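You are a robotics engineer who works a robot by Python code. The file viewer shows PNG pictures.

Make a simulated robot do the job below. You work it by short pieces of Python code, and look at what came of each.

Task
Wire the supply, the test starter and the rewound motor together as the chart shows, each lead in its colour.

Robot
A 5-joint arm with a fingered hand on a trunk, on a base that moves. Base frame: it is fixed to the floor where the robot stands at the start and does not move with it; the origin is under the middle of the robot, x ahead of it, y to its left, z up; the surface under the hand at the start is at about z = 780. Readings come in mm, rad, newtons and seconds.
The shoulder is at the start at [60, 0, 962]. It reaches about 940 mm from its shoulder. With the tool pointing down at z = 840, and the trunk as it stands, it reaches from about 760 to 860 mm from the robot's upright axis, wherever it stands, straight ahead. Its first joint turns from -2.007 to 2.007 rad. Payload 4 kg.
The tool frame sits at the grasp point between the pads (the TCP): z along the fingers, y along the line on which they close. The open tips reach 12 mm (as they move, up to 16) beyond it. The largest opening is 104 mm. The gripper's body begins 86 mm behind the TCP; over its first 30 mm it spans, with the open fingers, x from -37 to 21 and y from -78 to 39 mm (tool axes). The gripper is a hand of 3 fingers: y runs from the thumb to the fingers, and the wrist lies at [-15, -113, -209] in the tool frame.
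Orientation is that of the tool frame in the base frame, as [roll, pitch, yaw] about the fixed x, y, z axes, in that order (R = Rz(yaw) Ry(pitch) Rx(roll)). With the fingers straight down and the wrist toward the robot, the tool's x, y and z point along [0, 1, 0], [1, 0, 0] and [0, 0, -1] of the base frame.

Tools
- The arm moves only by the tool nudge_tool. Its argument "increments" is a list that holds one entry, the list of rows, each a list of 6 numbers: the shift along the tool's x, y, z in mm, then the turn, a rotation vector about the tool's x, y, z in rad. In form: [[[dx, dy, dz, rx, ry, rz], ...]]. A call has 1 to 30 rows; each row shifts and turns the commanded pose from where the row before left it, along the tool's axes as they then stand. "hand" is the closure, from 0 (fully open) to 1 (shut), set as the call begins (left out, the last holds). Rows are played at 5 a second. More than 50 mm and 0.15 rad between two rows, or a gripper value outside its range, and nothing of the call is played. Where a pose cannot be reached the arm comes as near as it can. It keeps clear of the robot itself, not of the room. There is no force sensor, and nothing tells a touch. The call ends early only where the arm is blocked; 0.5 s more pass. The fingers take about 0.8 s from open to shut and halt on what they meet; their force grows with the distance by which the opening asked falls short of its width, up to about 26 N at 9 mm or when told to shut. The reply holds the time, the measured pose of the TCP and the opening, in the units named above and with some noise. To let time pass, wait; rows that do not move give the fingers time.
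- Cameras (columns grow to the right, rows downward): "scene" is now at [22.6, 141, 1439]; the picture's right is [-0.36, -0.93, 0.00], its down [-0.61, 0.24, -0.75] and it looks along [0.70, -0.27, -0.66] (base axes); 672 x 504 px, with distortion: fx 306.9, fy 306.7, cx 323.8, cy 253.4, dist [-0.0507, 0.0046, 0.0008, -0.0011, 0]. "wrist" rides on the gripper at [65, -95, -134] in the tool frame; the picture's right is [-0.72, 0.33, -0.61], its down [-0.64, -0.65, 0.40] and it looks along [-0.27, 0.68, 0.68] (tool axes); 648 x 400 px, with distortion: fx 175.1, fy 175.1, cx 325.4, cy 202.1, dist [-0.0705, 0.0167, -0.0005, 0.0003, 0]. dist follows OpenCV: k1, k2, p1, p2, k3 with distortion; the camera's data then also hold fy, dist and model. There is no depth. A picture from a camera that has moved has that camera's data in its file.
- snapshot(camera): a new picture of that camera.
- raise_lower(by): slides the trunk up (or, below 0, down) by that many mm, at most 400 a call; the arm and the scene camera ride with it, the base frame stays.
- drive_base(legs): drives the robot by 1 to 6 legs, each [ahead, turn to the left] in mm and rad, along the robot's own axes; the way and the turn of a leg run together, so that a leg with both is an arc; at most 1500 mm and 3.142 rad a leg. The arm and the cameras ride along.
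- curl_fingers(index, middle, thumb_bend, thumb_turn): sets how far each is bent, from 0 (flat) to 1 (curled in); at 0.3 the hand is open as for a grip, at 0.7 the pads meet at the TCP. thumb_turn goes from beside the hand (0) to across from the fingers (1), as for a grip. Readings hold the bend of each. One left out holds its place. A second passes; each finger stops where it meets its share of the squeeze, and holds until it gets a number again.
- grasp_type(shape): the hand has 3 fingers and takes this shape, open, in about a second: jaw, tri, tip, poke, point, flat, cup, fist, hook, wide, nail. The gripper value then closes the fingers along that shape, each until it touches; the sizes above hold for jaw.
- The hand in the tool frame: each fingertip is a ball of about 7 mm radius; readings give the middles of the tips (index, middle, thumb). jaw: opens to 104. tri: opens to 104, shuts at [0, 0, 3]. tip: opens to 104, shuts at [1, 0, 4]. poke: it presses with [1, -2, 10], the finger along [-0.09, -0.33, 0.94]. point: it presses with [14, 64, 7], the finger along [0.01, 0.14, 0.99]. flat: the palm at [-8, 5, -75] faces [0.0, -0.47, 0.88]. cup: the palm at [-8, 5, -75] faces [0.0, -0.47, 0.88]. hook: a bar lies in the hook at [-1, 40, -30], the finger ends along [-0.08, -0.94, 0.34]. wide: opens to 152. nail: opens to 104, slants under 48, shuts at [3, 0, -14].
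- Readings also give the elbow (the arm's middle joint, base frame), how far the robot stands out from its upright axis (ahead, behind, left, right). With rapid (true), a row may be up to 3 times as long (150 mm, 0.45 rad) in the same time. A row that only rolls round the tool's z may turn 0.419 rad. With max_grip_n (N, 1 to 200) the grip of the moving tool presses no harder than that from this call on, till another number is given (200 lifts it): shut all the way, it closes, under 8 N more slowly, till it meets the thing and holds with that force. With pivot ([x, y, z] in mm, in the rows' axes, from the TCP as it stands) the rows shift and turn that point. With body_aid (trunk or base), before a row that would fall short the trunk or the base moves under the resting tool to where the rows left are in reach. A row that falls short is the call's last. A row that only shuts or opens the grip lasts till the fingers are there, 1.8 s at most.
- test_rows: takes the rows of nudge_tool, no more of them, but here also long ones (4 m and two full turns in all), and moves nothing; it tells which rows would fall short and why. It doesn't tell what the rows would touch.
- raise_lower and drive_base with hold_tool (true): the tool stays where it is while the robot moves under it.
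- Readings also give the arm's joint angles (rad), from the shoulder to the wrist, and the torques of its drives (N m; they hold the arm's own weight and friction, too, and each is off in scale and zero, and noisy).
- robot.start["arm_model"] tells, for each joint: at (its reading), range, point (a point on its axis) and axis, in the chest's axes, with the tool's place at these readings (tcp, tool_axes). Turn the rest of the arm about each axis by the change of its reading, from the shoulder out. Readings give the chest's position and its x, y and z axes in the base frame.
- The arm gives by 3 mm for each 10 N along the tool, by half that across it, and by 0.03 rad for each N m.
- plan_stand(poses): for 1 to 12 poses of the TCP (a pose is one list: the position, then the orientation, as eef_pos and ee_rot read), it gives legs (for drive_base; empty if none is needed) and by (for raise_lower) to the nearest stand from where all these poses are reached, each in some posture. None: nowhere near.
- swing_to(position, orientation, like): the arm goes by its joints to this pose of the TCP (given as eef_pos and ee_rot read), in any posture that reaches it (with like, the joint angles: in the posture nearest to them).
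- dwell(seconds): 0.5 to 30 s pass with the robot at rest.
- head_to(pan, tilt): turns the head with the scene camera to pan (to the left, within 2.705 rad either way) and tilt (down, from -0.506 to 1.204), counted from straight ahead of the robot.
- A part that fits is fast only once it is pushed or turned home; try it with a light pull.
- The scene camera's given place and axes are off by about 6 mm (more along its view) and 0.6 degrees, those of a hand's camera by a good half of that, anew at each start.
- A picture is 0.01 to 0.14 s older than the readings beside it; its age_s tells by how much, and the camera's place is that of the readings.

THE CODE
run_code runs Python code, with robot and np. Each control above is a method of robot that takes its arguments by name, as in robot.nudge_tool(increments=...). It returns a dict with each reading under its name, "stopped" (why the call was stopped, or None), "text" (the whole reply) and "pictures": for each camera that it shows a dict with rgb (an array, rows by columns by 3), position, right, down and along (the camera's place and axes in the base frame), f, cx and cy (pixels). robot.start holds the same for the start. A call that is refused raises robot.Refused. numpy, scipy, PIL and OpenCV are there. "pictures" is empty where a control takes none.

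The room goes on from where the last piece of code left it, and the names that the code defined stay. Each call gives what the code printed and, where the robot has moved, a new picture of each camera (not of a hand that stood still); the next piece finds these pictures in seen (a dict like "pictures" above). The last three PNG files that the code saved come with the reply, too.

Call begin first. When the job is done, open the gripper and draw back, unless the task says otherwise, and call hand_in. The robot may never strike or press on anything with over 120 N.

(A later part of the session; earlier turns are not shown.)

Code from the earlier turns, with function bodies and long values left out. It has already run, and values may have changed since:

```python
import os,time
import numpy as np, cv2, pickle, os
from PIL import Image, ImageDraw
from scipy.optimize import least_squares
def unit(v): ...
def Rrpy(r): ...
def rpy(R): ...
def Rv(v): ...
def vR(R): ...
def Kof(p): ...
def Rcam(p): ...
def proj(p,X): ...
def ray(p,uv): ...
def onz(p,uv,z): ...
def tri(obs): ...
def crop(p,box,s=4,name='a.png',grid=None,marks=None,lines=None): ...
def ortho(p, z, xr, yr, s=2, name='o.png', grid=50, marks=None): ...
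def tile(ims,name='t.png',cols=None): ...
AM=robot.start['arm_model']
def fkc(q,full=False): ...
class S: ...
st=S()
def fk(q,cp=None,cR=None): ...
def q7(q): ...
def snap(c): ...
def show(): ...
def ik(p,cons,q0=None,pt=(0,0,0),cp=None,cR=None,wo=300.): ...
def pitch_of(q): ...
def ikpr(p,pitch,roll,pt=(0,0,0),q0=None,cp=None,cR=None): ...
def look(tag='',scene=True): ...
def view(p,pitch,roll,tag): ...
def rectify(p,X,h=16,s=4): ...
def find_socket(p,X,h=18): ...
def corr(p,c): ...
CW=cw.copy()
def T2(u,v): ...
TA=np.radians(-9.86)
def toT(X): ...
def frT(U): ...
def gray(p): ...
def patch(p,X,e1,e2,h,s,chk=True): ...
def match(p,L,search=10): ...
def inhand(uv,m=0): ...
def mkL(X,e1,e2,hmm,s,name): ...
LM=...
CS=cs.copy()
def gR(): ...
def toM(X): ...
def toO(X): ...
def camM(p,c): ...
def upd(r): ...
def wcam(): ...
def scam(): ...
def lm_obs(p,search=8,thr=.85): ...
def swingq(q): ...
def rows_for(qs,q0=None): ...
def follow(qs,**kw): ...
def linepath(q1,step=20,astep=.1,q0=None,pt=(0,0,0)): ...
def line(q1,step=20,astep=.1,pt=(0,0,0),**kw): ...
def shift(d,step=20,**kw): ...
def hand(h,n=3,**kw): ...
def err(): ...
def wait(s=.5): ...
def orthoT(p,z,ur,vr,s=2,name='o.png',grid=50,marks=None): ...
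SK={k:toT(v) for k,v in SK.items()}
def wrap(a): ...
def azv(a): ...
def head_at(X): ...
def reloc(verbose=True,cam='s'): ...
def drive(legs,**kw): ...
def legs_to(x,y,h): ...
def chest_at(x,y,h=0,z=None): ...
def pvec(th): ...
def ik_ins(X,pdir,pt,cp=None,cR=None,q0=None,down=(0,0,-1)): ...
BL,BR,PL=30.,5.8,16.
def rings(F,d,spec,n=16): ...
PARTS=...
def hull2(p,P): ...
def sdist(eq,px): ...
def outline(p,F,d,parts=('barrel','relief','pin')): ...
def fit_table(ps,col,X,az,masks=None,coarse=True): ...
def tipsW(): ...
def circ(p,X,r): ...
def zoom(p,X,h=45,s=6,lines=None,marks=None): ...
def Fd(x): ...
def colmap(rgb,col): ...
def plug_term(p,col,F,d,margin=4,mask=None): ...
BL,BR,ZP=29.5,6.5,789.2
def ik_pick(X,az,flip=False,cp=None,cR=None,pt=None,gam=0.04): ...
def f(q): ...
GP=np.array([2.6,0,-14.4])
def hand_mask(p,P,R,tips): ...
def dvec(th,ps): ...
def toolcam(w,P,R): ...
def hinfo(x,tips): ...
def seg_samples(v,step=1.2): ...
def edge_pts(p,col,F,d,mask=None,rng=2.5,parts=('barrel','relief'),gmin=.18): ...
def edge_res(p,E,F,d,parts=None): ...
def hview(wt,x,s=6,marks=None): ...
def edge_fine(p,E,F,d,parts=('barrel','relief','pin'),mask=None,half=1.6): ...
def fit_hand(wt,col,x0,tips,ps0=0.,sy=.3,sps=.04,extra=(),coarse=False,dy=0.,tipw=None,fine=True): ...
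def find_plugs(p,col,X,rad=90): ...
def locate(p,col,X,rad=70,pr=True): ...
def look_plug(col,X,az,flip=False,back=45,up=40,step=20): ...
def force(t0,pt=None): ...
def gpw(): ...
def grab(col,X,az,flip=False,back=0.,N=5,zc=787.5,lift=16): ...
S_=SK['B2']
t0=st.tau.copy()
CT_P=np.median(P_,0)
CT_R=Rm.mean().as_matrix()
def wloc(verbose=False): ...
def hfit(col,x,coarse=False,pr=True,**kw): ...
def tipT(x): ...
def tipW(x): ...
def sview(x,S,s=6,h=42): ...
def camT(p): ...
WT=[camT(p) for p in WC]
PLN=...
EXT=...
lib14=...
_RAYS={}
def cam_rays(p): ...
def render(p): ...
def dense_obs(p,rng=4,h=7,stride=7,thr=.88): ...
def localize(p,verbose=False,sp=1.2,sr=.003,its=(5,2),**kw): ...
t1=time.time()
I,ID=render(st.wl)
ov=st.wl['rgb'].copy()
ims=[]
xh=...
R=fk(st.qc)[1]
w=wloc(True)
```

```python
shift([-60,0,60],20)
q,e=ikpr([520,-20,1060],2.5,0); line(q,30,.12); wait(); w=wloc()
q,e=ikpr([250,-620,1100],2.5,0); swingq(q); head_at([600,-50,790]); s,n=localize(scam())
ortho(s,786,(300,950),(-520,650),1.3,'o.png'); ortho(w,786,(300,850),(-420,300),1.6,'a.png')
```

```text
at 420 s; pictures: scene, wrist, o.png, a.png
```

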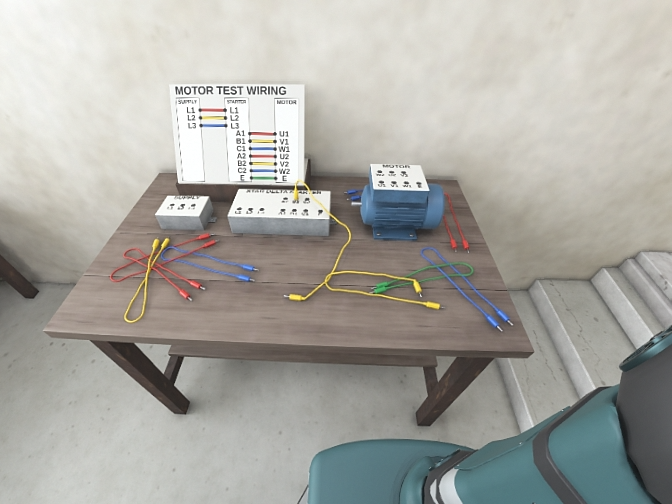

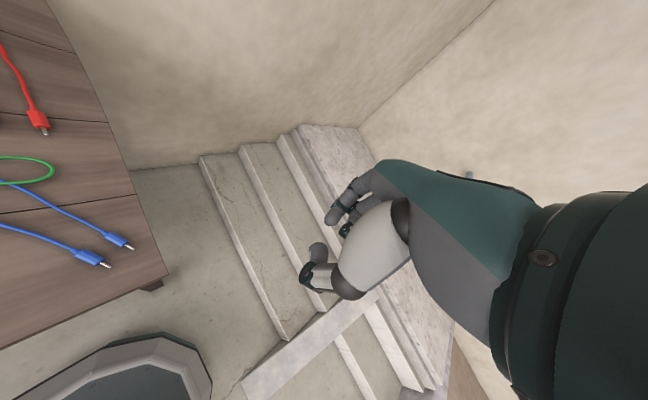

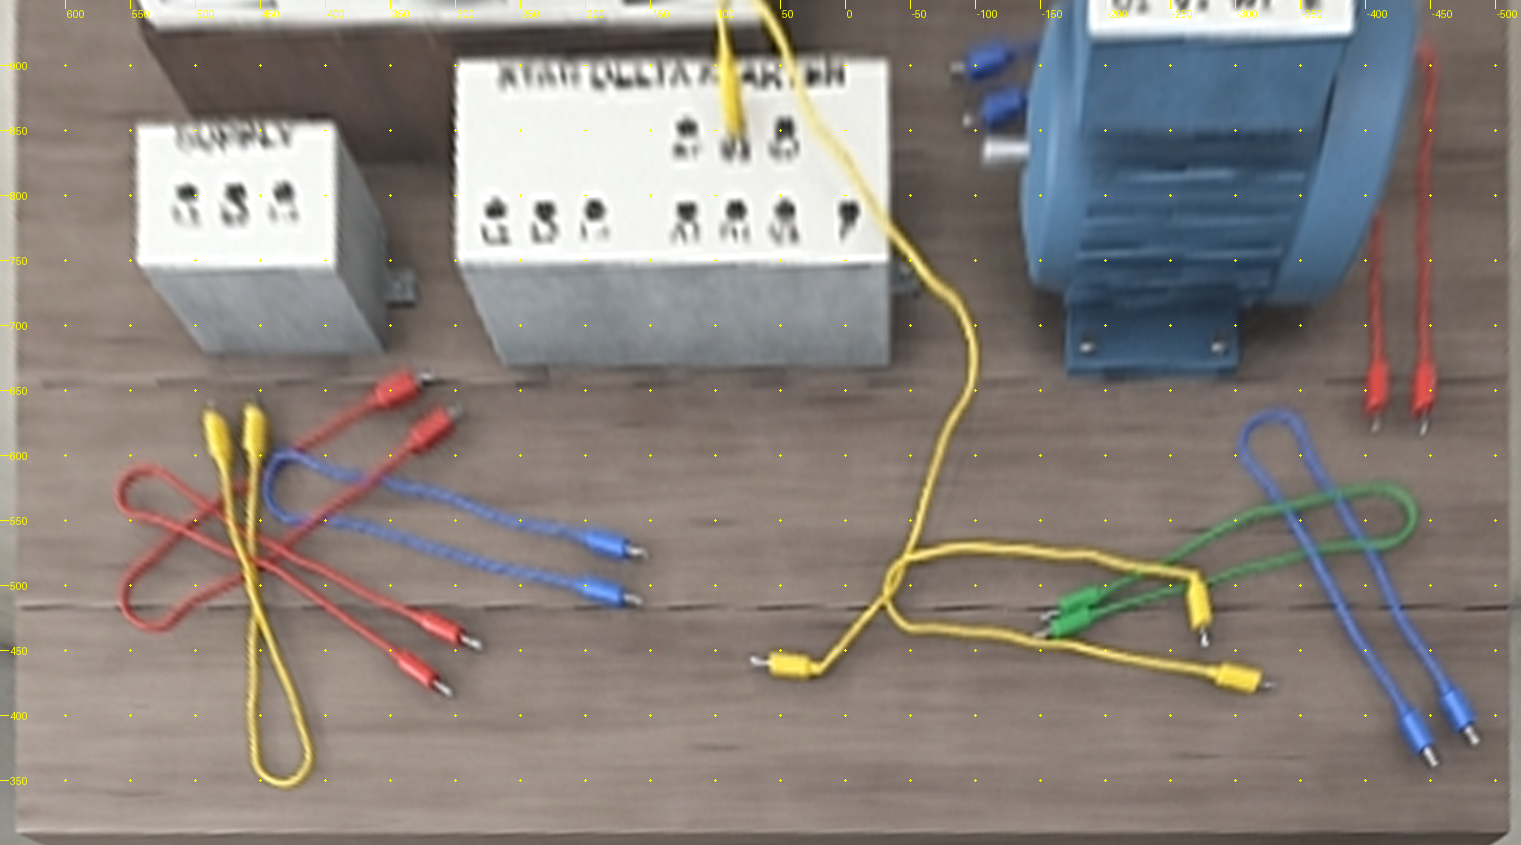

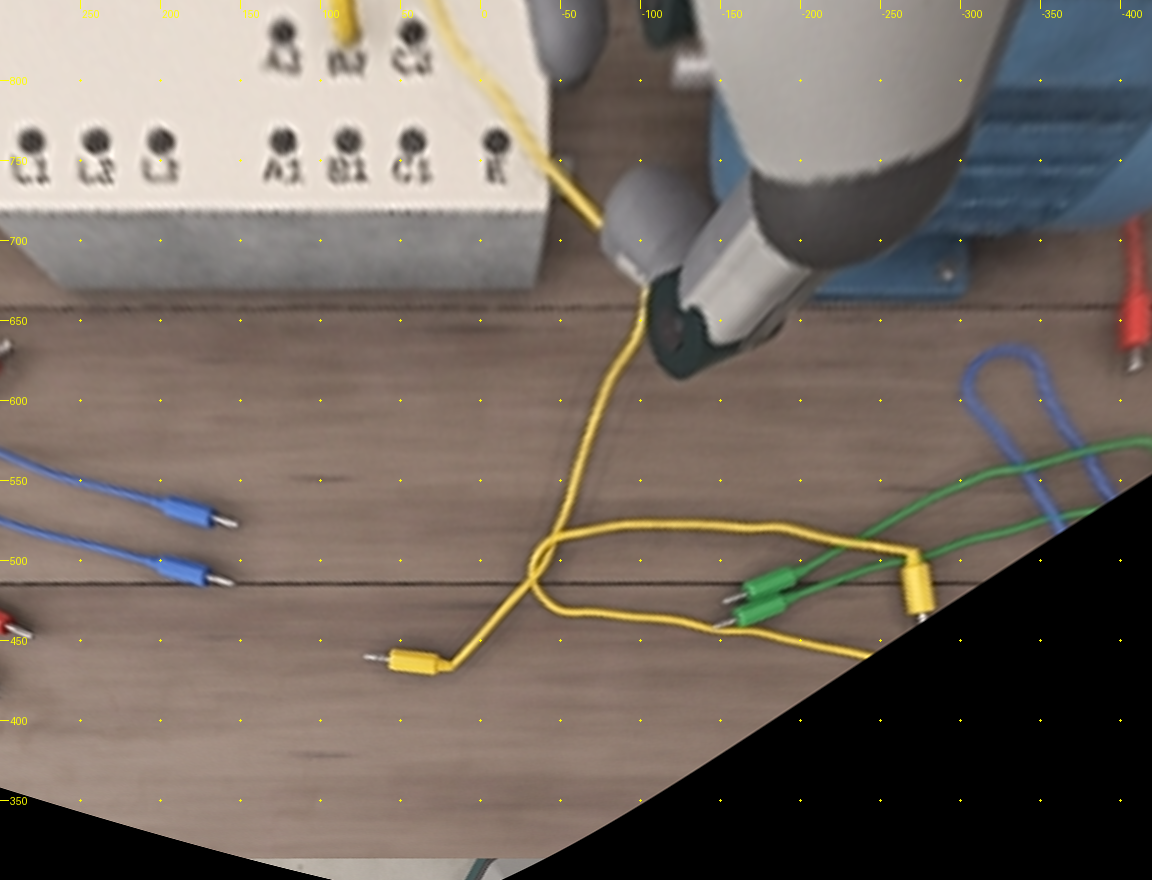

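```python
lib15 = r'''
def ik_pick(X,az,flip=False,cp=None,cR=None,pt=None,gam=0.04,sg=1):
    """y across the plug and level; sg=+1: pin towards +x of the tool. returns q, angle of the pin in the tool's xz plane, error"""
    pt=GP if pt is None else pt; e2=azv(az); e1=azv(az-sg*np.pi/2)*np.cos(gam)+np.array([0,0,np.sin(gam)])
    q0,_=ikpr(X,3.8 if flip else 2.3,-2.4 if flip else -0.7,pt=pt,cp=cp,cR=cR)
    best=None
    for r0 in ((-2.4,2.4) if flip else (.7,-.7)):
        q0[4]=r0; q,e=ik(X,[((0,1,0),e1)],q0=q0,pt=pt,cp=cp,cR=cR)
        if fk(q,cp,cR)[1][2,2]>0: e+=500
        if best is None or e<best[1]-.01: best=(q,e)
    q,e=best; R=fk(q,cp,cR)[1]; l=R.T@e2
    return q,np.arctan2(l[2],l[0]),e
def tilt(th): return np.degrees(np.arcsin(np.sin(th)))
def look_plug(col,X,az,flip=False,sg=1,back=45,up=40,step=20):
    q,th,e=ik_pick(X-sg*azv(az)*back+[0,0,up],az,flip,sg=sg); assert e<1,(q,e); line(q,step); wait(); w=wloc()
    X,az2,e=locate(w,col,X,50)
    if abs(wrap(az2-az))>2.4: print('(ends swapped?)')
    return X,az2,w
def grab(col,X,az,flip=False,sg=1,back=4.,N=5,zc=787.5,lift=16):
    G=X-azv(az)*back; G[2]=790.
    q,th,e=ik_pick(G+[0,0,25],az,flip,sg=sg); assert e<1; line(q)
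    q,th,e=ik_pick(G+[0,0,5],az,flip,sg=sg); assert e<1; line(q,8); wait(); t0=st.tau.copy(); wloc(); off=gpw()-G-[0,0,5]
    q,th,e=ik_pick(np.r_[G[:2]-off[:2]*.5,zc],az,flip,sg=sg); line(q,3); wait(); w0=wloc(); F=force(t0)
    print('tilt %.0f'%tilt(th),'at',(gpw()-G).round(1),'F',F.round(1),st.nl)
    if gpw()[2]>789.6 and F[2]<4:
        shift([0,0,-1.5]); wait(); w0=wloc(); print(' at',(gpw()-G).round(1),'F',force(t0).round(1))
    st.w0=w0
    hand(1.0,6,max_grip_n=N); shift([0,0,lift],8); wait()
    mid=(st.tips[0]+st.tips[2])/2
    if st.w<2.5: print('EMPTY',st.w); return None
    return hfit(col,np.r_[mid+pvec(th)*(BL/2+back),th,0],True)
PARK=np.array([0.,-0.2,1.85,0.85,0.])
def goto(x,y,h=0.):
    p=fk(st.qc)[0]
    if p[2]<1050: raise RuntimeError('raise the arm first')
    drive(legs_to(x,y,h)); head_at([800,150,900]); reloc(False); print('base',st.base.round(3),'G',st.G[:2].round(1),round(st.G[3]+TA,4))
def park(q1=0.):
    q=PARK.copy(); q[0]=q1; swingq(q)
def stands(X,az,sg,flip=False,xs=(-40,),ys=range(-480,901,60),sock=None):
    for x in xs:
        for y in ys:
            cp,cR=chest_at(x,y); q,th,e=ik_pick(np.r_[X[:2],790.],az,flip,cp,cR,sg=sg)
            if e<1 and abs(tilt(th))<42:
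                t='(%d,%d) tilt %.0f q %s'%(x,y,tilt(th),q.round(2))
                if sock is not None:
                    d=pvec(np.radians(20))*[sg,1,1]; qi,ei=ik_ins(SK[sock],d,GP+20*d,cp,cR); t+=' | ins alpha %.0f e %.0f'%(-np.degrees(qi[0]),ei)
                print(t)
'''
open('lib15.py','w').write(lib15); exec(lib15)
X,az,e=locate(s,'y',[483,-273,ZP],50); print(fk(PARK)[0])
stands(X,az,-1)
```

```text
plug [ 484.5 -270.3] -162.7 rms 0.178 others [([502.0, -264.0], 29)]
[ 456.386 -208.837 1100.639]
(-40,0) tilt -40 q [ 0.59  0.5   2.28 -0.57  0.91]
(-40,60) tilt -32 q [ 0.67  0.53  2.12 -0.37  0.78]
(-40,120) tilt -27 q [ 0.75  0.59  1.96 -0.21  0.67]
(-40,180) tilt -23 q [ 0.81  0.67  1.77 -0.07  0.58]
(-40,240) tilt -19 q [0.87 0.77 1.56 0.06 0.5 ]
(-40,300) tilt -17 q [0.92 0.89 1.31 0.21 0.44]
(-40,360) tilt -14 q [0.97 1.06 0.98 0.38 0.38]
at 420 s; pictures: none, as the robot has not moved
```

```python
park(0.3); goto(-40,70)
hand(.76,3)
q,th,e=ik_pick(X+azv(az)*45+[0,0,150],az,sg=-1); print(q,e); swingq(q)
X,az,w=look_plug('y',X,az,sg=-1)
```

```text
base [-40.65   67.191  -0.015] G [-0.1  0.2] -0.0003
[0.73  0.159 2.082 0.087 0.673] 8.70449821480539e-05
plug [ 482.2 -270.4] -170.1 rms 0.081 others [([502.0, -264.0], 29)]
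at 437 s; pictures: scene, wrist
```

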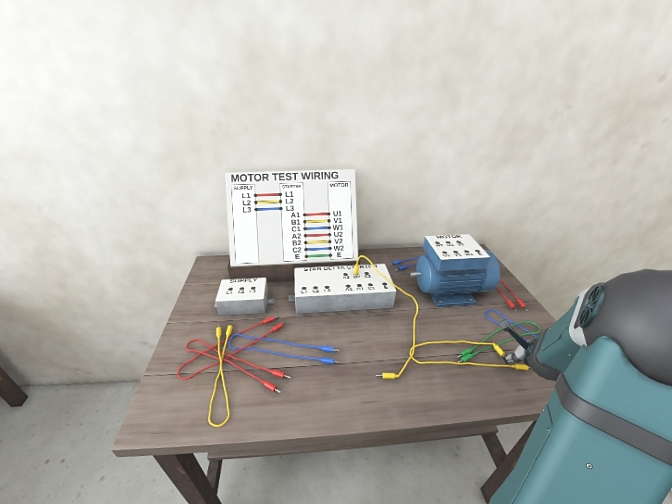

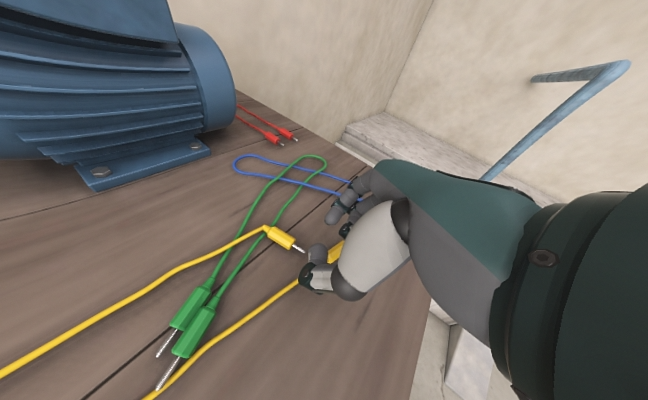

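```python
xh=grab('y',X,az+np.radians(7),sg=-1,back=2)
tile([crop(st.w0,(272,185,356,269),6,None),hview(st.wt,xh)] if xh is not None else [crop(st.w0,(272,185,356,269),6,None)])
```

```text
tilt -32 at [-0.6 -0.3  1.9] F [ 0.  -1.   7.3] None
th -162.4 psi 0.1 face 17.8 off [ 0.5 -0.  -1.5] tip [-28.9  -2.5 -25.3] 0.15 62 w 7.7
at 445 s; pictures: scene, wrist, t.png
```

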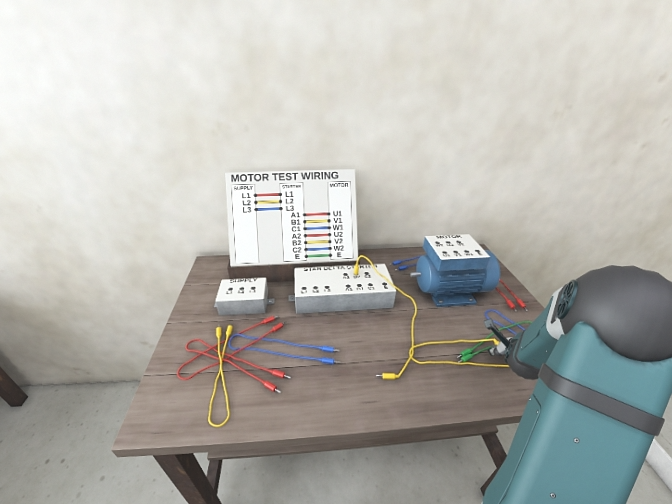

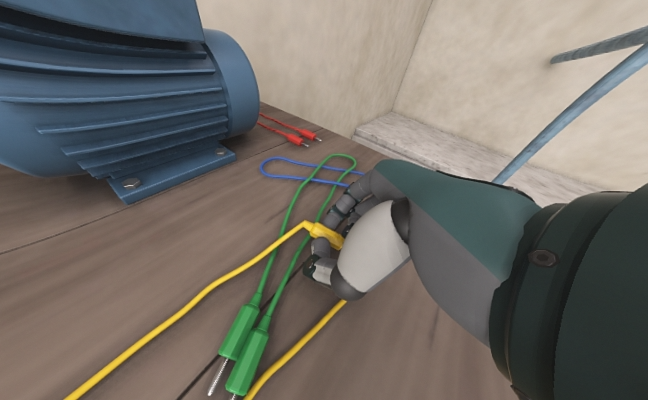

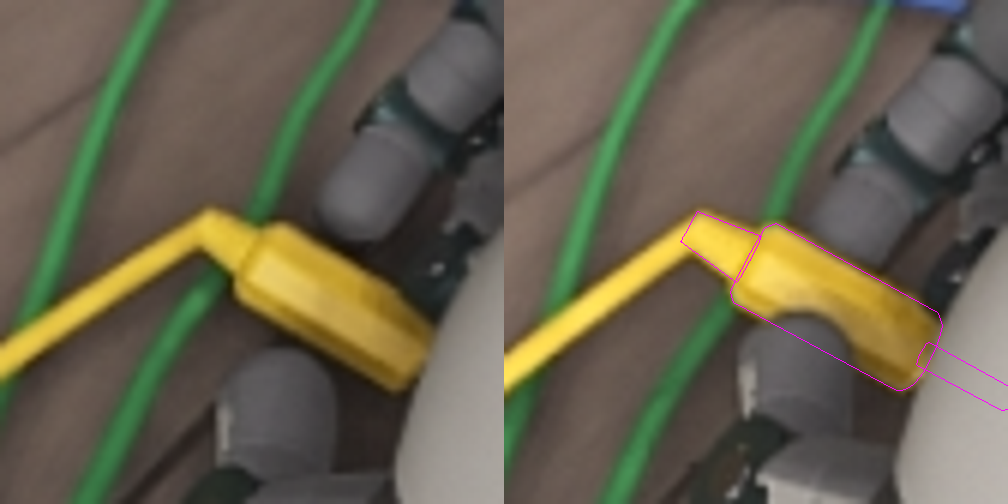

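```python
for cz in (965,1050,1130):
    cp,cR=chest_at(*st.base,z=cz)
    for P_ in ([545,70],[570,60]):
        q,th,e=ik_pick(np.r_[P_,792.],np.radians(60),True,cp,cR,sg=-1); print(cz,P_,q,tilt(th).round(),round(e,1))
```

```text
965 [545, 70] [-0.077  1.2    0.756  1.987 -2.407] -29.0 14.4
965 [570, 60] [-0.052  1.233  0.669  1.987 -2.46 ] -25.0 26.2
1050 [545, 70] [-0.08   1.432  0.553  1.987 -2.389] -30.0 7.3
1050 [570, 60] [-0.054  1.46   0.466  1.987 -2.447] -27.0 20.2
1130 [545, 70] [-0.078  1.67   0.301  1.987 -2.399] -30.0 11.9
1130 [570, 60] [-0.053  1.69   0.224  1.987 -2.458] -26.0 26.4
at 445 s; pictures: none, as the robot has not moved
```

```python
def best_roll(P_,pitch,d,az,r0):
    def f(r):
        q,e=ikpr(P_,pitch,r[0],pt=GP); v=fk(q)[1]@d; return [wrap(np.arctan2(v[1],v[0])-az)]
    r=least_squares(f,[r0]).x[0]; q,e=ikpr(P_,pitch,r,pt=GP); return q,e,fk(q)[1]
hand(1.0,2,max_grip_n=8)
d=dvec(*xh[3:]); q2,e,R=best_roll(np.array([535,80,830.]),3.8,d,np.radians(60),-2.4); print(q2,e,R@d,R[:,1])
shift([10,10,60],12)
q,e=ikpr([570,-90,900],3.14,-0.8,pt=GP); print(q,e); line(q,15,.12); wait(); xh=hfit('y',xh,True)
line(q2,15,.12); wait(); xh=hfit('y',xh,True); print(st.Rt@dvec(*xh[3:]))
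```

```text
[-0.105  0.998  0.973  1.83  -2.371] 8.515326285197128e-12 [ 0.495  0.858 -0.135] [-0.867  0.482 -0.125]
[ 0.247  0.726  1.14   1.275 -0.8  ] 2.729816047846405e-13
th -162.5 psi 0.2 face 17.6 off [ 0.6  0.  -1.8] tip [-28.6  -2.4 -25.4] 0.12 64 w 7.7
th -162.5 psi 0.0 face 17.3 off [ 0.5 -0.  -1.7] tip [-28.4  -2.5 -25.3] 0.16 59 w 7.7
[ 0.497  0.857 -0.138]
at 458 s; pictures: scene, wrist
```

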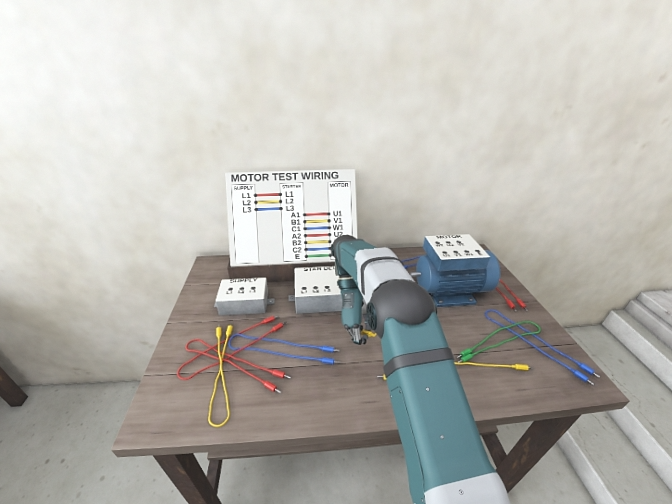

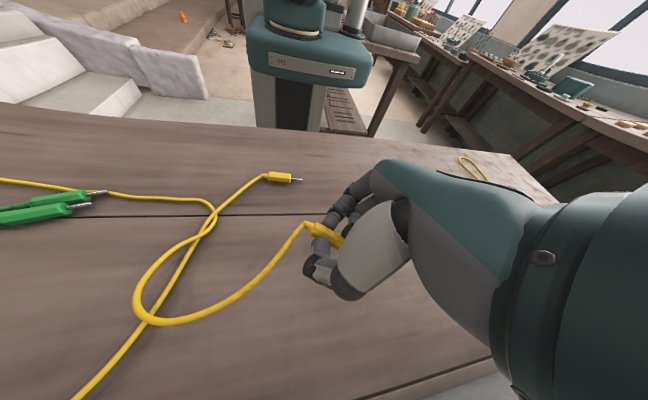

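```python
q,e,R=best_roll(np.array([530,200,835.]),3.7,d,np.radians(70),-2.4); print(q,e); line(q,15,.12); wait(); wa=wloc()
q,e,R=best_roll(np.array([545,85,815.]),3.78,d,np.radians(60),-2.4); print(q,e); line(q,15,.12); wait(); t0=st.tau.copy()
shift([0,0,-19],5); wait(); print(force(t0).round(1))
shift([0,0,-3],5); wait(); print(force(t0).round(1),st.p+st.R@GP)
hand(.76,5); shift([0,0,45],8); wait(); w=wloc(); Image.fromarray(wa['rgb']).save('a.png')
```

```text
[-0.333  0.956  1.003  1.741 -2.32 ] 1.8198773652309366e-13
[-0.113  1.041  0.927  1.812 -2.365] 2.481819080425819e-13
[ 0.1  0.1 -0.1]
[ 0.1  0.  -0.1] [545.189  84.542 792.515]
at 474 s; pictures: scene, wrist, a.png
```

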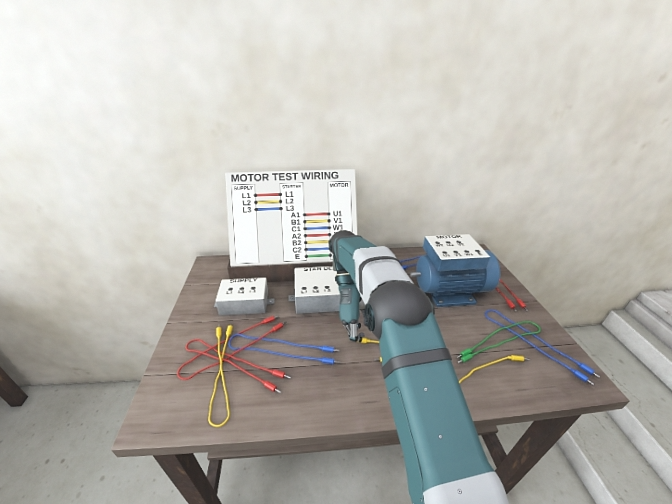

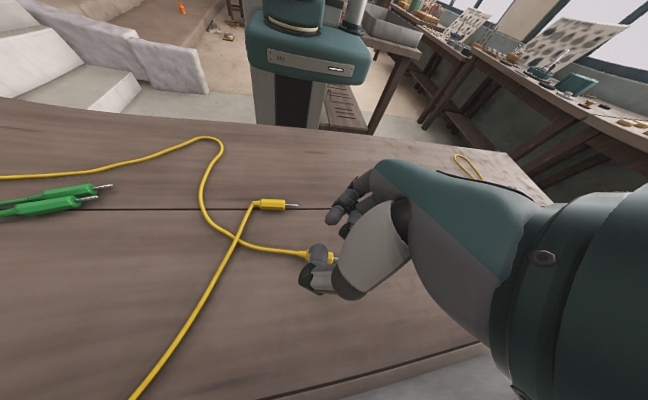

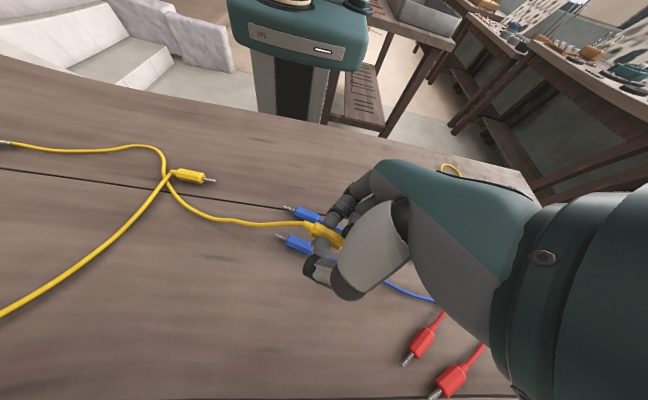

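```python
def overview(name='o.png',xr=(300,950),yr=(-520,650),s=1.15):
    sc,n=localize(scam()); ortho(sc,786,xr,yr,s,name); st.sc=sc; return sc
shift([-20,0,100],25); q,e=ikpr([540,40,1000],2.9,-1.0); line(q,30,.14)
park(0.5); goto(-40,-225); head_at([600,-50,790]); s=overview(xr=(300,750),yr=(-520,350),s=1.5)
X,az,e=locate(s,'y',[475,35,ZP],80); stands(X,az,1,ys=[-225])
```

```text
Traceback (most recent call last):
  File "code60", line 4, in <module>
    shift([-20,0,100],25); q,e=ikpr([540,40,1000],2.9,-1.0); line(q,30,.14)
    ~~~~~^^^^^^^^^^^^^^^^
AssertionError: (array([-0.116,  0.845,  0.937,  1.998, -2.365]), np.float64(1000.0000000000003))
at 474 s; pictures: none, as the robot has not moved
```

```python
q,e=ikpr([530,80,930],3.5,-2.3); line(q,25,.12); q,e=ikpr([540,40,1000],2.9,-1.0); line(q,30,.14)
park(0.5); goto(-40,-225); head_at([600,-50,790]); s=overview(xr=(300,750),yr=(-520,350),s=1.5)
X,az,e=locate(s,'y',[475,35,ZP],80); stands(X,az,1,ys=[-225])
```

```text
base [ -43.818 -221.716   -0.001] G [-0.2  0.2] -0.0003
plug [483.4  34.8] 90.7 rms 0.141 others [([486.0, 15.0], -69), ([547.0, 66.0], -90), ([548.0, 88.0], 80)]
(-40,-225) tilt 22 q [-0.46  0.45  2.19 -0.27  0.57]
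at 492 s; pictures: scene, wrist, o.png
```

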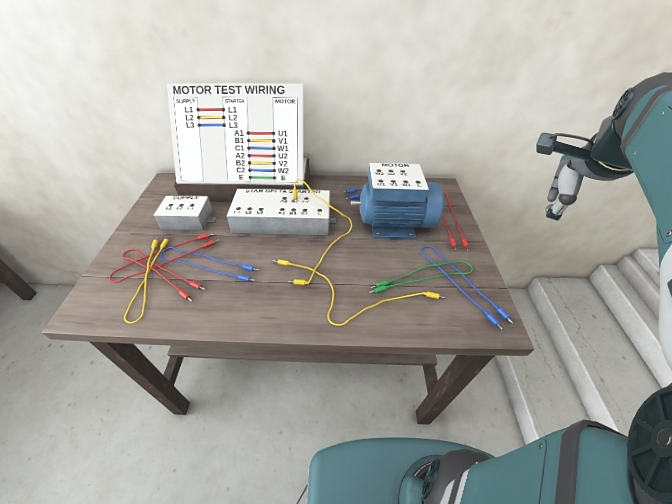

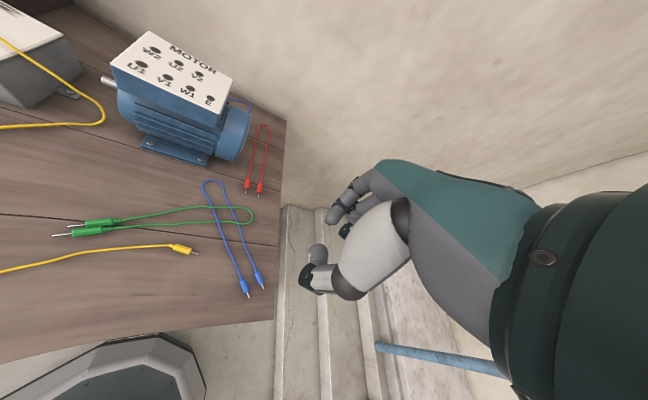

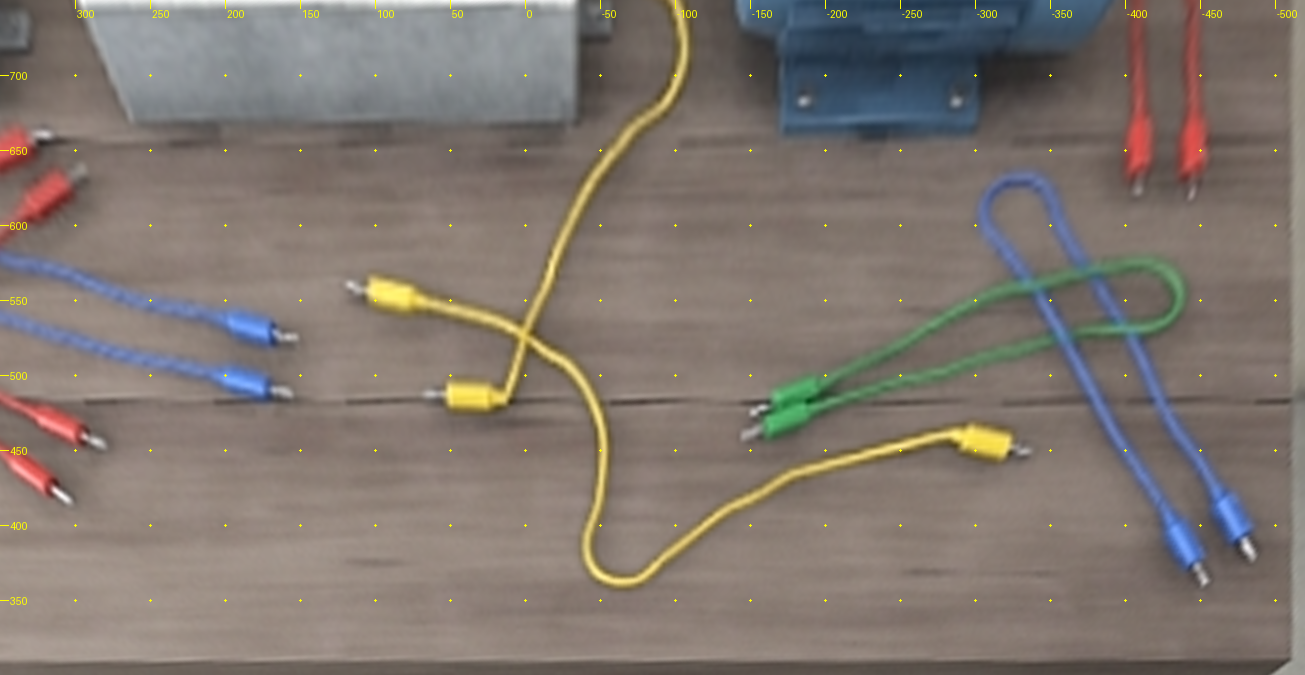

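```python
lib16 = r'''
def hdir(x): return st.Rt@dvec(x[3],x[4])
def ins_q(x,P,thh,sg=1):
    d=pvec(np.radians(thh))*[sg,1,1]; q,e=ik_ins(np.array(P,float),d,tipT(x)); assert e<1,(q,e); return q
def rep(x,S,t0=None):
    T=tipW(x)-S; print(' tip',T.round(1),'dir',hdir(x)[:2].round(2),'th %.0f'%tilt(x[3]),'F',None if t0 is None else force(t0).round(1),'w',st.w,'nl',st.nl,'fit %.2f/%d'%(st.fe,st.fn)); return T
def centre(col,x,S,z=3.,off=(0,0),n=4,tol=.8):
    tgt=S+[off[0],off[1],z]
    for i in range(n):
        dl=tgt-tipW(x)
        if np.linalg.norm(dl[:2])<tol and abs(dl[2])<1.5: break
        if np.linalg.norm(dl[:2])>3 and tipW(x)[2]-S[2]>z+3: dl[2]+=3
        shift(dl*(1 if np.linalg.norm(dl)>2 else .9),4); wait(); x=hfit(col,x,pr=False); rep(x,S)
    return x
def probe(col,x,S,t0,ims):
    for i in range(5):
        shift([0,0,-2.]); x=hfit(col,x,pr=False); T=rep(x,S,t0); F=force(t0)
        if T[2]<-3.8 or F[2]>4.5: break
    ims.append(sview(x,S,4)); return x,T[2]<-3.5
def push(col,x,S,t0,ims,N=16,Fmax=24):
    hand(1.0,2,max_grip_n=N); x=hfit(col,x,pr=False)
    for i in range(14):
        d=hdir(x); F=force(t0); T=tipW(x)-S; lat=d[:2]*(26 if T[2]>-7 else 18); nl=np.linalg.norm(lat)
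        lat=lat*min(1,3/max(nl,1e-6)) if nl>1.2 else lat*0
        shift([lat[0],lat[1],-1. if nl>4 else -2.5]); x=hfit(col,x,pr=False); T=rep(x,S,t0); F=force(t0)
        if T[2]<-15.2 or F[2]>Fmax or st.w<1.5: break
    ok=T[2]<-15.2
    if ok and F[2]<16:
        shift([0,0,-min(4,(17-F[2])*.6)]); x=hfit(col,x,pr=False); rep(x,S,t0)
    ims.append(sview(x,S,4)); return x,ok
def pulltest(col,x,S,t0):
    up=st.pt[2]-fk(st.qc)[0][2]; shift([0,0,up+1.5],3); wait()
    for i in range(3):
        if force(t0)[2]<-2: break
        shift([0,0,1.3]); wait()
    x=hfit(col,x,pr=False); T=rep(x,S,t0); shift([0,0,-3]); return T[2]<-15
def release(back=35,h=.78):
    hand(h,5); R=fk(st.qc)[1]; shift(-R[:,2]*back,7)
def seated(col,S,w=None):
    w=wloc() if w is None else w; d=np.array([0,0,-1.]); dz=0.
    for k in range(2):
        E=edge_fine(w,None,S+[0,0,dz],d,('barrel','relief'))
        def f(x): return edge_res(w,E,S+[0,0,x[0]],d)
        dz=least_squares(f,[dz],loss='cauchy',f_scale=.4).x[0]
    return dz,zoom(w,S+[0,0,18],42,4,lines=outline(w,S,d,('barrel','relief')))
'''
open('lib16.py','w').write(lib16); exec(lib16)
q,th,e=ik_pick(X-azv(az)*45+[0,0,160],az); swingq(q)
X,az,w=look_plug('y',X,az); xh=grab('y',X,az,back=4)
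hand(1.0,2,max_grip_n=8); shift([15,-20,80],12); xh=hfit('y',xh,True)
S_=SK['V2']; q=ins_q(xh,[580,-130,990],20); line(q,15,.1); wait(); xh=hfit('y',xh,True)
hview(st.wt,xh).save('a.png')
```

```text
plug [483.3  35.9] 86.3 rms 0.046 others [([486.0, 15.0], -69), ([527.0, 9.0], 59)]
tilt 26 at [0.  1.  0.3] F [-1.6 -0.2  3. ] 196
 at [0.1 0.6 0.6] F [ 0.6 -1.1  5.1]
th 35.9 psi -0.3 face 17.7 off [-1.8 -0.1  2.4] tip [28.9 -1.7  8.3] 0.18 59 w 7.8
th 34.2 psi -0.2 face 18.0 off [-1.8  0.   2.7] tip [29.7 -1.5  7.8] 0.2 59 w 7.2
th 35.9 psi -0.2 face 17.7 off [-1.5  0.   2. ] tip [29.6 -2.5  7.6] 0.32 59 w 6.3
at 519 s; pictures: scene, wrist, a.png
```

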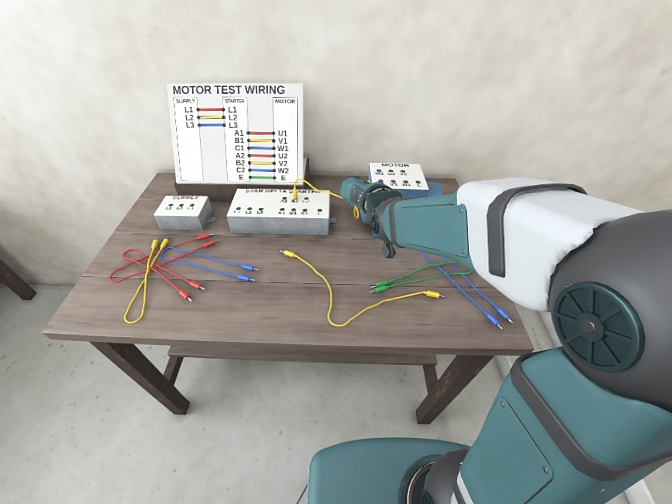

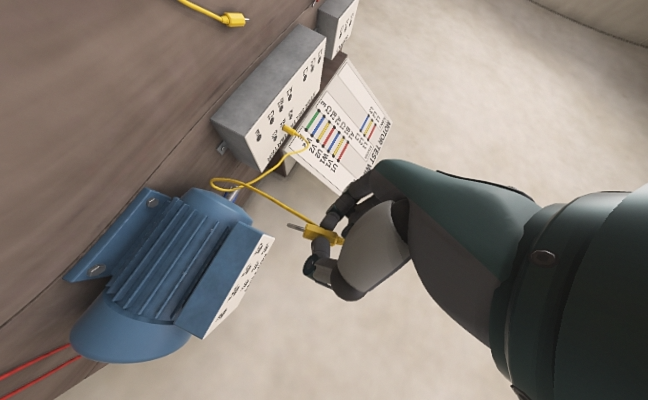

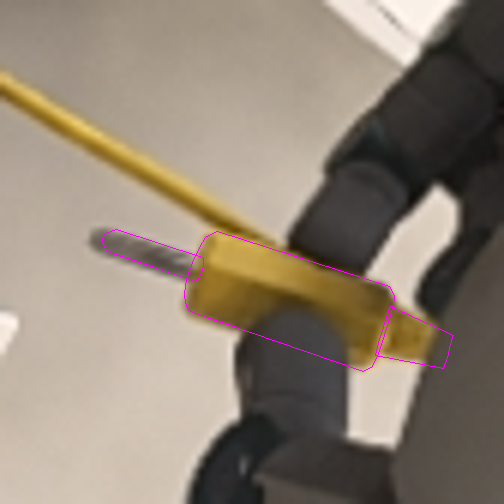

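```python
lib17 = r'''
PARTS['pin']=[(0,2.),(PL-2,2.),(PL-1,1.73),(PL-.3,1.05),(PL,.1)]
def fit_hand(wt,col,x0,tips,ps0=0.,sy=.4,sps=.12,extra=(),coarse=False,dy=0.,tipw=None,pin=True,clip=None):
    x=np.array(x0,float); m0=hand_mask(wt,np.zeros(3),np.eye(3),tips); mid=(tips[0]+tips[2])/2
    m=m0 if clip is None else (lambda px:m0(px)&clip(px)); V=[(wt,m)]+list(extra)
    seq=((6,4,2.5,1.8) if coarse else (3,1.8))+(0,)+((-2.4,-1.4) if pin else (0,))
    for rng in seq:
        d=dvec(x[3],x[4]); sp=sps
        if rng>0: Es=[edge_pts(p,col,x[:3],d,mk,rng) for p,mk in V]; sc=.4*rng/1.8; sp=.01; pc=x[4] if not coarse else ps0
        elif rng==0: Es=[edge_fine(p,None,x[:3],d,('barrel','relief'),mk) for p,mk in V]; sc=.35; sp=min(sps,.05) if pin else sps; pc=x[4] if pin else ps0
        else:
            Es=[edge_fine(p,None,x[:3],d,('barrel','relief'),mk) for p,mk in V]; sc=.35 if rng>-2 else .6; pc=ps0
            for E,(p,mk) in zip(Es,V): E.update(edge_fine(p,None,x[:3],d,('pin',),mk,half=-rng))
        def f(x):
            d=dvec(x[3],x[4]); c=x[:3]+d*((mid-x[:3])@d); r=[edge_res(p,E,x[:3],d)/sc for (p,_),E in zip(V,Es)]
            return np.concatenate(r),np.array([(c[1]-mid[1]-dy)/sy*2,(x[4]-pc)/sp*2])
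        def g(x):
            r,pr=f(x); r=np.sign(r)*np.sqrt(np.log1p(r*r))
            if tipw is not None: pr=np.r_[pr,(x[:3]+dvec(x[3],x[4])*tipw[2]-tipw[0])@tipw[1]/.3*2]
            return np.r_[r,pr]
        x=least_squares(g,x,x_scale=[1,1,1,.05,.05],max_nfev=25).x
    r,_=f(x); st.E=Es
    return x,float(np.median(abs(r))*sc),len(r)
def edge_res(p,E,F,d,parts=None):
    parts=parts or PARTS
    r=[sdist(hull2(p,rings(F,d,parts[k],24))[1],E[k])*dict(barrel=1,relief=.6,pin=.9)[k] for k in E]
    return np.concatenate(r) if r else np.zeros(0)
'''
open('lib17.py','w').write(lib17); exec(lib17)
ims=[]
for sps in (.02,.3):
    x,e,n=fit_hand(st.wt,'y',xh,st.tips,sps=sps); print(sps,hinfo(x,st.tips),e,n)
    ims.append(crop(st.wt,(280,205,350,260),11,None,lines=outline(st.wt,x[:3],dvec(*x[3:])),marks=np.concatenate(list(st.E[0].values()))))
tile(ims); print(st.tips)
```

```text
0.02 th 37.2 psi -0.2 face 18.0 off [-1.6  0.   2.1] tip [29.3 -2.5  8.5] 0.2149248498557199 89
0.3 th 18.5 psi -12.2 face 16.8 off [-0.8  0.   2.5] tip [33.3 -9.3 -1.4] 0.15727432079440717 96
[[  3.9   8.6 -13.4]
 [ -8.2  -3.6 -54.6]
 [  3.6 -13.4 -14.9]]
at 519 s; pictures: t.png
```

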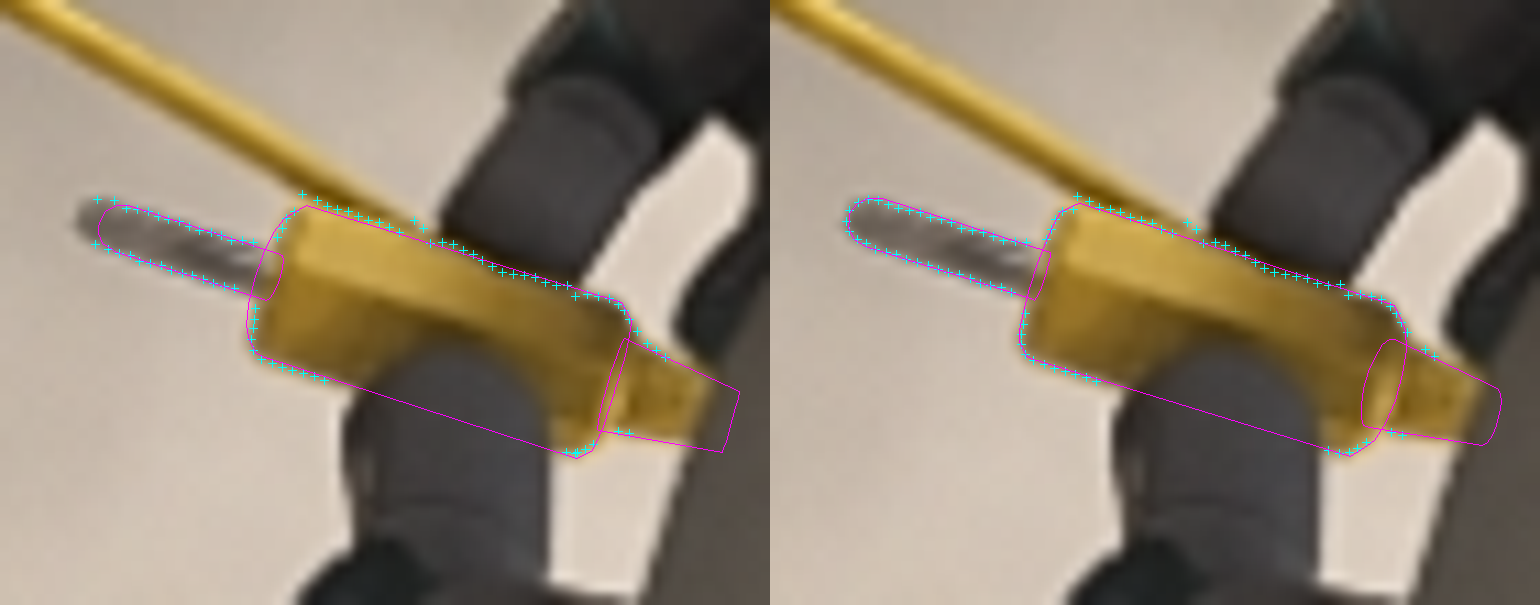

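```python
wt_ins=st.wt; q_ins=st.qc.copy()
q,e=ikpr([470,-60,1090],2.9,0.2,pt=GP); print(q,e,np.linalg.norm(fk(q)[0]-SK['B2']-[0,0,40])); line(q,20,.1); wait(1); head_at(st.p)
w=wloc(True); wt=toolcam(w,st.pt,st.Rt); s,n=localize(scam(),True); stl=toolcam(s,st.pt,st.Rt); print(unit(stl['position']),np.linalg.norm(stl['position']))
ims=[]
for sps in (.02,.3):
    x,e,n=fit_hand(wt,'y',xh,st.tips,sps=sps,coarse=True); print(sps,hinfo(x,st.tips),e,n)
    ims+= [hview(wt,x,6),zoom(stl,x[:3],25,10,lines=outline(stl,x[:3],dvec(*x[3:]))+[circ(stl,t,7) for t in st.tips[[0,2]]])]
tile(ims,'t.png',2)
```

```text
[-0.296  0.166  1.449  1.284  0.2  ] 2.3437142008433856e-13 374.1919781672087
loc n [163  25  88   0] res 0.08 dpos [-0.5 -1.1  0.5] drot [0.6 1.3 0.5]
loc n [163  19  51  24] res 0.15 dpos [ 1.4 -0.  -0.5] drot [0.4 0.4 0.5]
[ 0.141 -0.96  -0.244] 592.8667613520948
0.02 th 33.3 psi 0.2 face 18.0 off [-1.8  0.1  2.8] tip [30.3 -2.2  7.3] 0.37414275788664847 92
0.3 th 41.3 psi 5.3 face 19.0 off [-2.   0.   2.3] tip [27.9  0.9 11.2] 0.2571532811005056 86
at 527 s; pictures: scene, wrist, t.png
```

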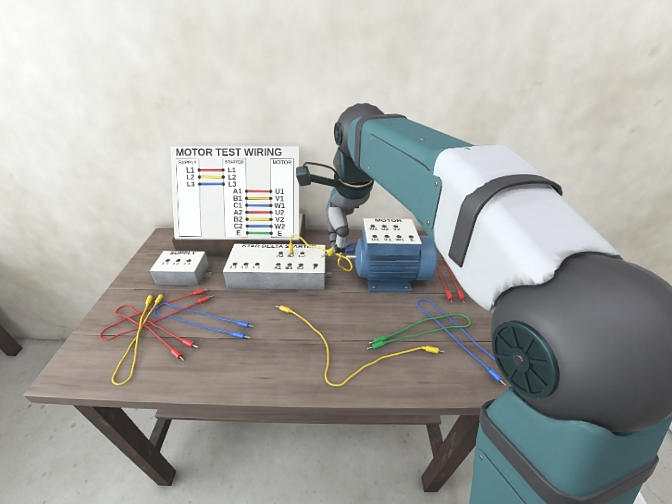

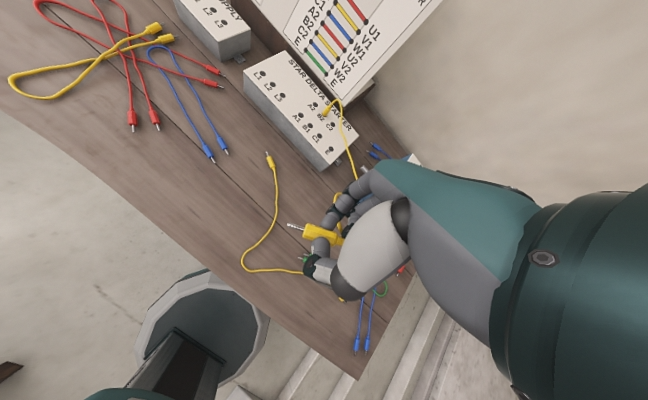

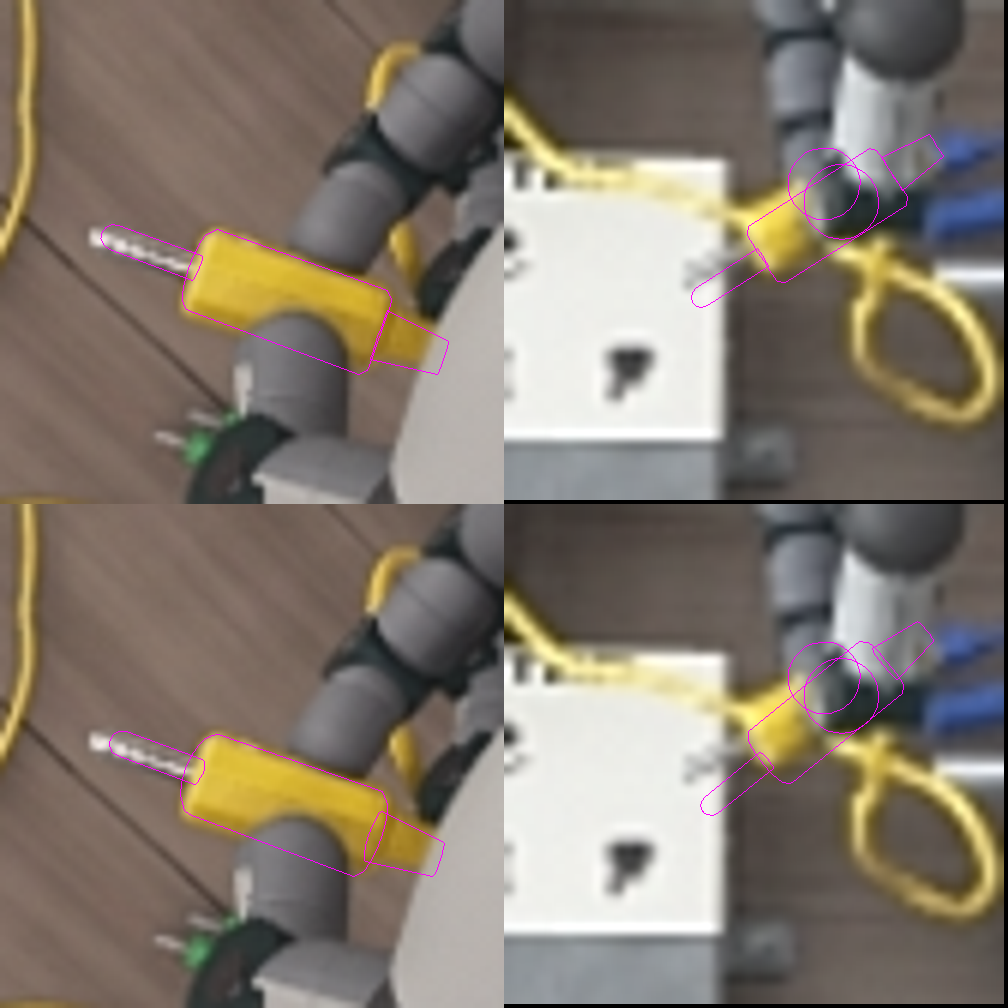

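```python
q,e=ikpr([480,-40,1220],2.75,0.2,pt=GP); print(q,e,np.linalg.norm(fk(q)[0]-SK['B2']-[0,0,40])); line(q,20,.1); wait(1); head_at(st.p)
def both(x):
    w=wloc(); wt=toolcam(w,st.pt,st.Rt); s,n=localize(scam()); stl=toolcam(s,st.pt,st.Rt); st.wt=wt; st.stl=stl
    return wt,stl
ims=[]; FR=[]
for N in (8,14,20):
    hand(1.0,8,max_grip_n=N); wt,stl=both(xh); FR.append((wt,stl,st.tips.copy()))
    x,e,n=fit_hand(wt,'y',xh,st.tips,sps=.02,coarse=True,pin=False); print(N,hinfo(x,st.tips),e,n,st.tips[[0,2]].tolist())
    ims+= [hview(wt,x,5),zoom(stl,GP,21,10,lines=outline(stl,x[:3],dvec(*x[3:])))]
tile(ims[::2]+ims[1::2],'t.png',3)
```

```text
[-0.329  0.213  1.032  1.505  0.2  ] 1.1368683772161603e-13 438.608111007926
8 th 35.5 psi -0.3 face 17.7 off [-1.5 -0.1  2.1] tip [29.7 -2.6  7.5] 0.28751829674084917 58 [[3.9, 8.6, -13.4], [3.6, -13.4, -14.9]]
14 th 35.7 psi -0.3 face 17.8 off [-1.7 -0.   2.4] tip [29.5 -2.6  8. ] 0.37787165944462237 59 [[3.9, 8.6, -13.4], [3.6, -13.4, -14.9]]
20 th 34.3 psi -0.2 face 17.8 off [-1.4 -0.   2. ] tip [30.2 -2.7  6.7] 0.21845636694251877 61 [[3.9, 8.6, -13.4], [3.3, -13.6, -15.3]]
at 537 s; pictures: scene, wrist, t.png
```

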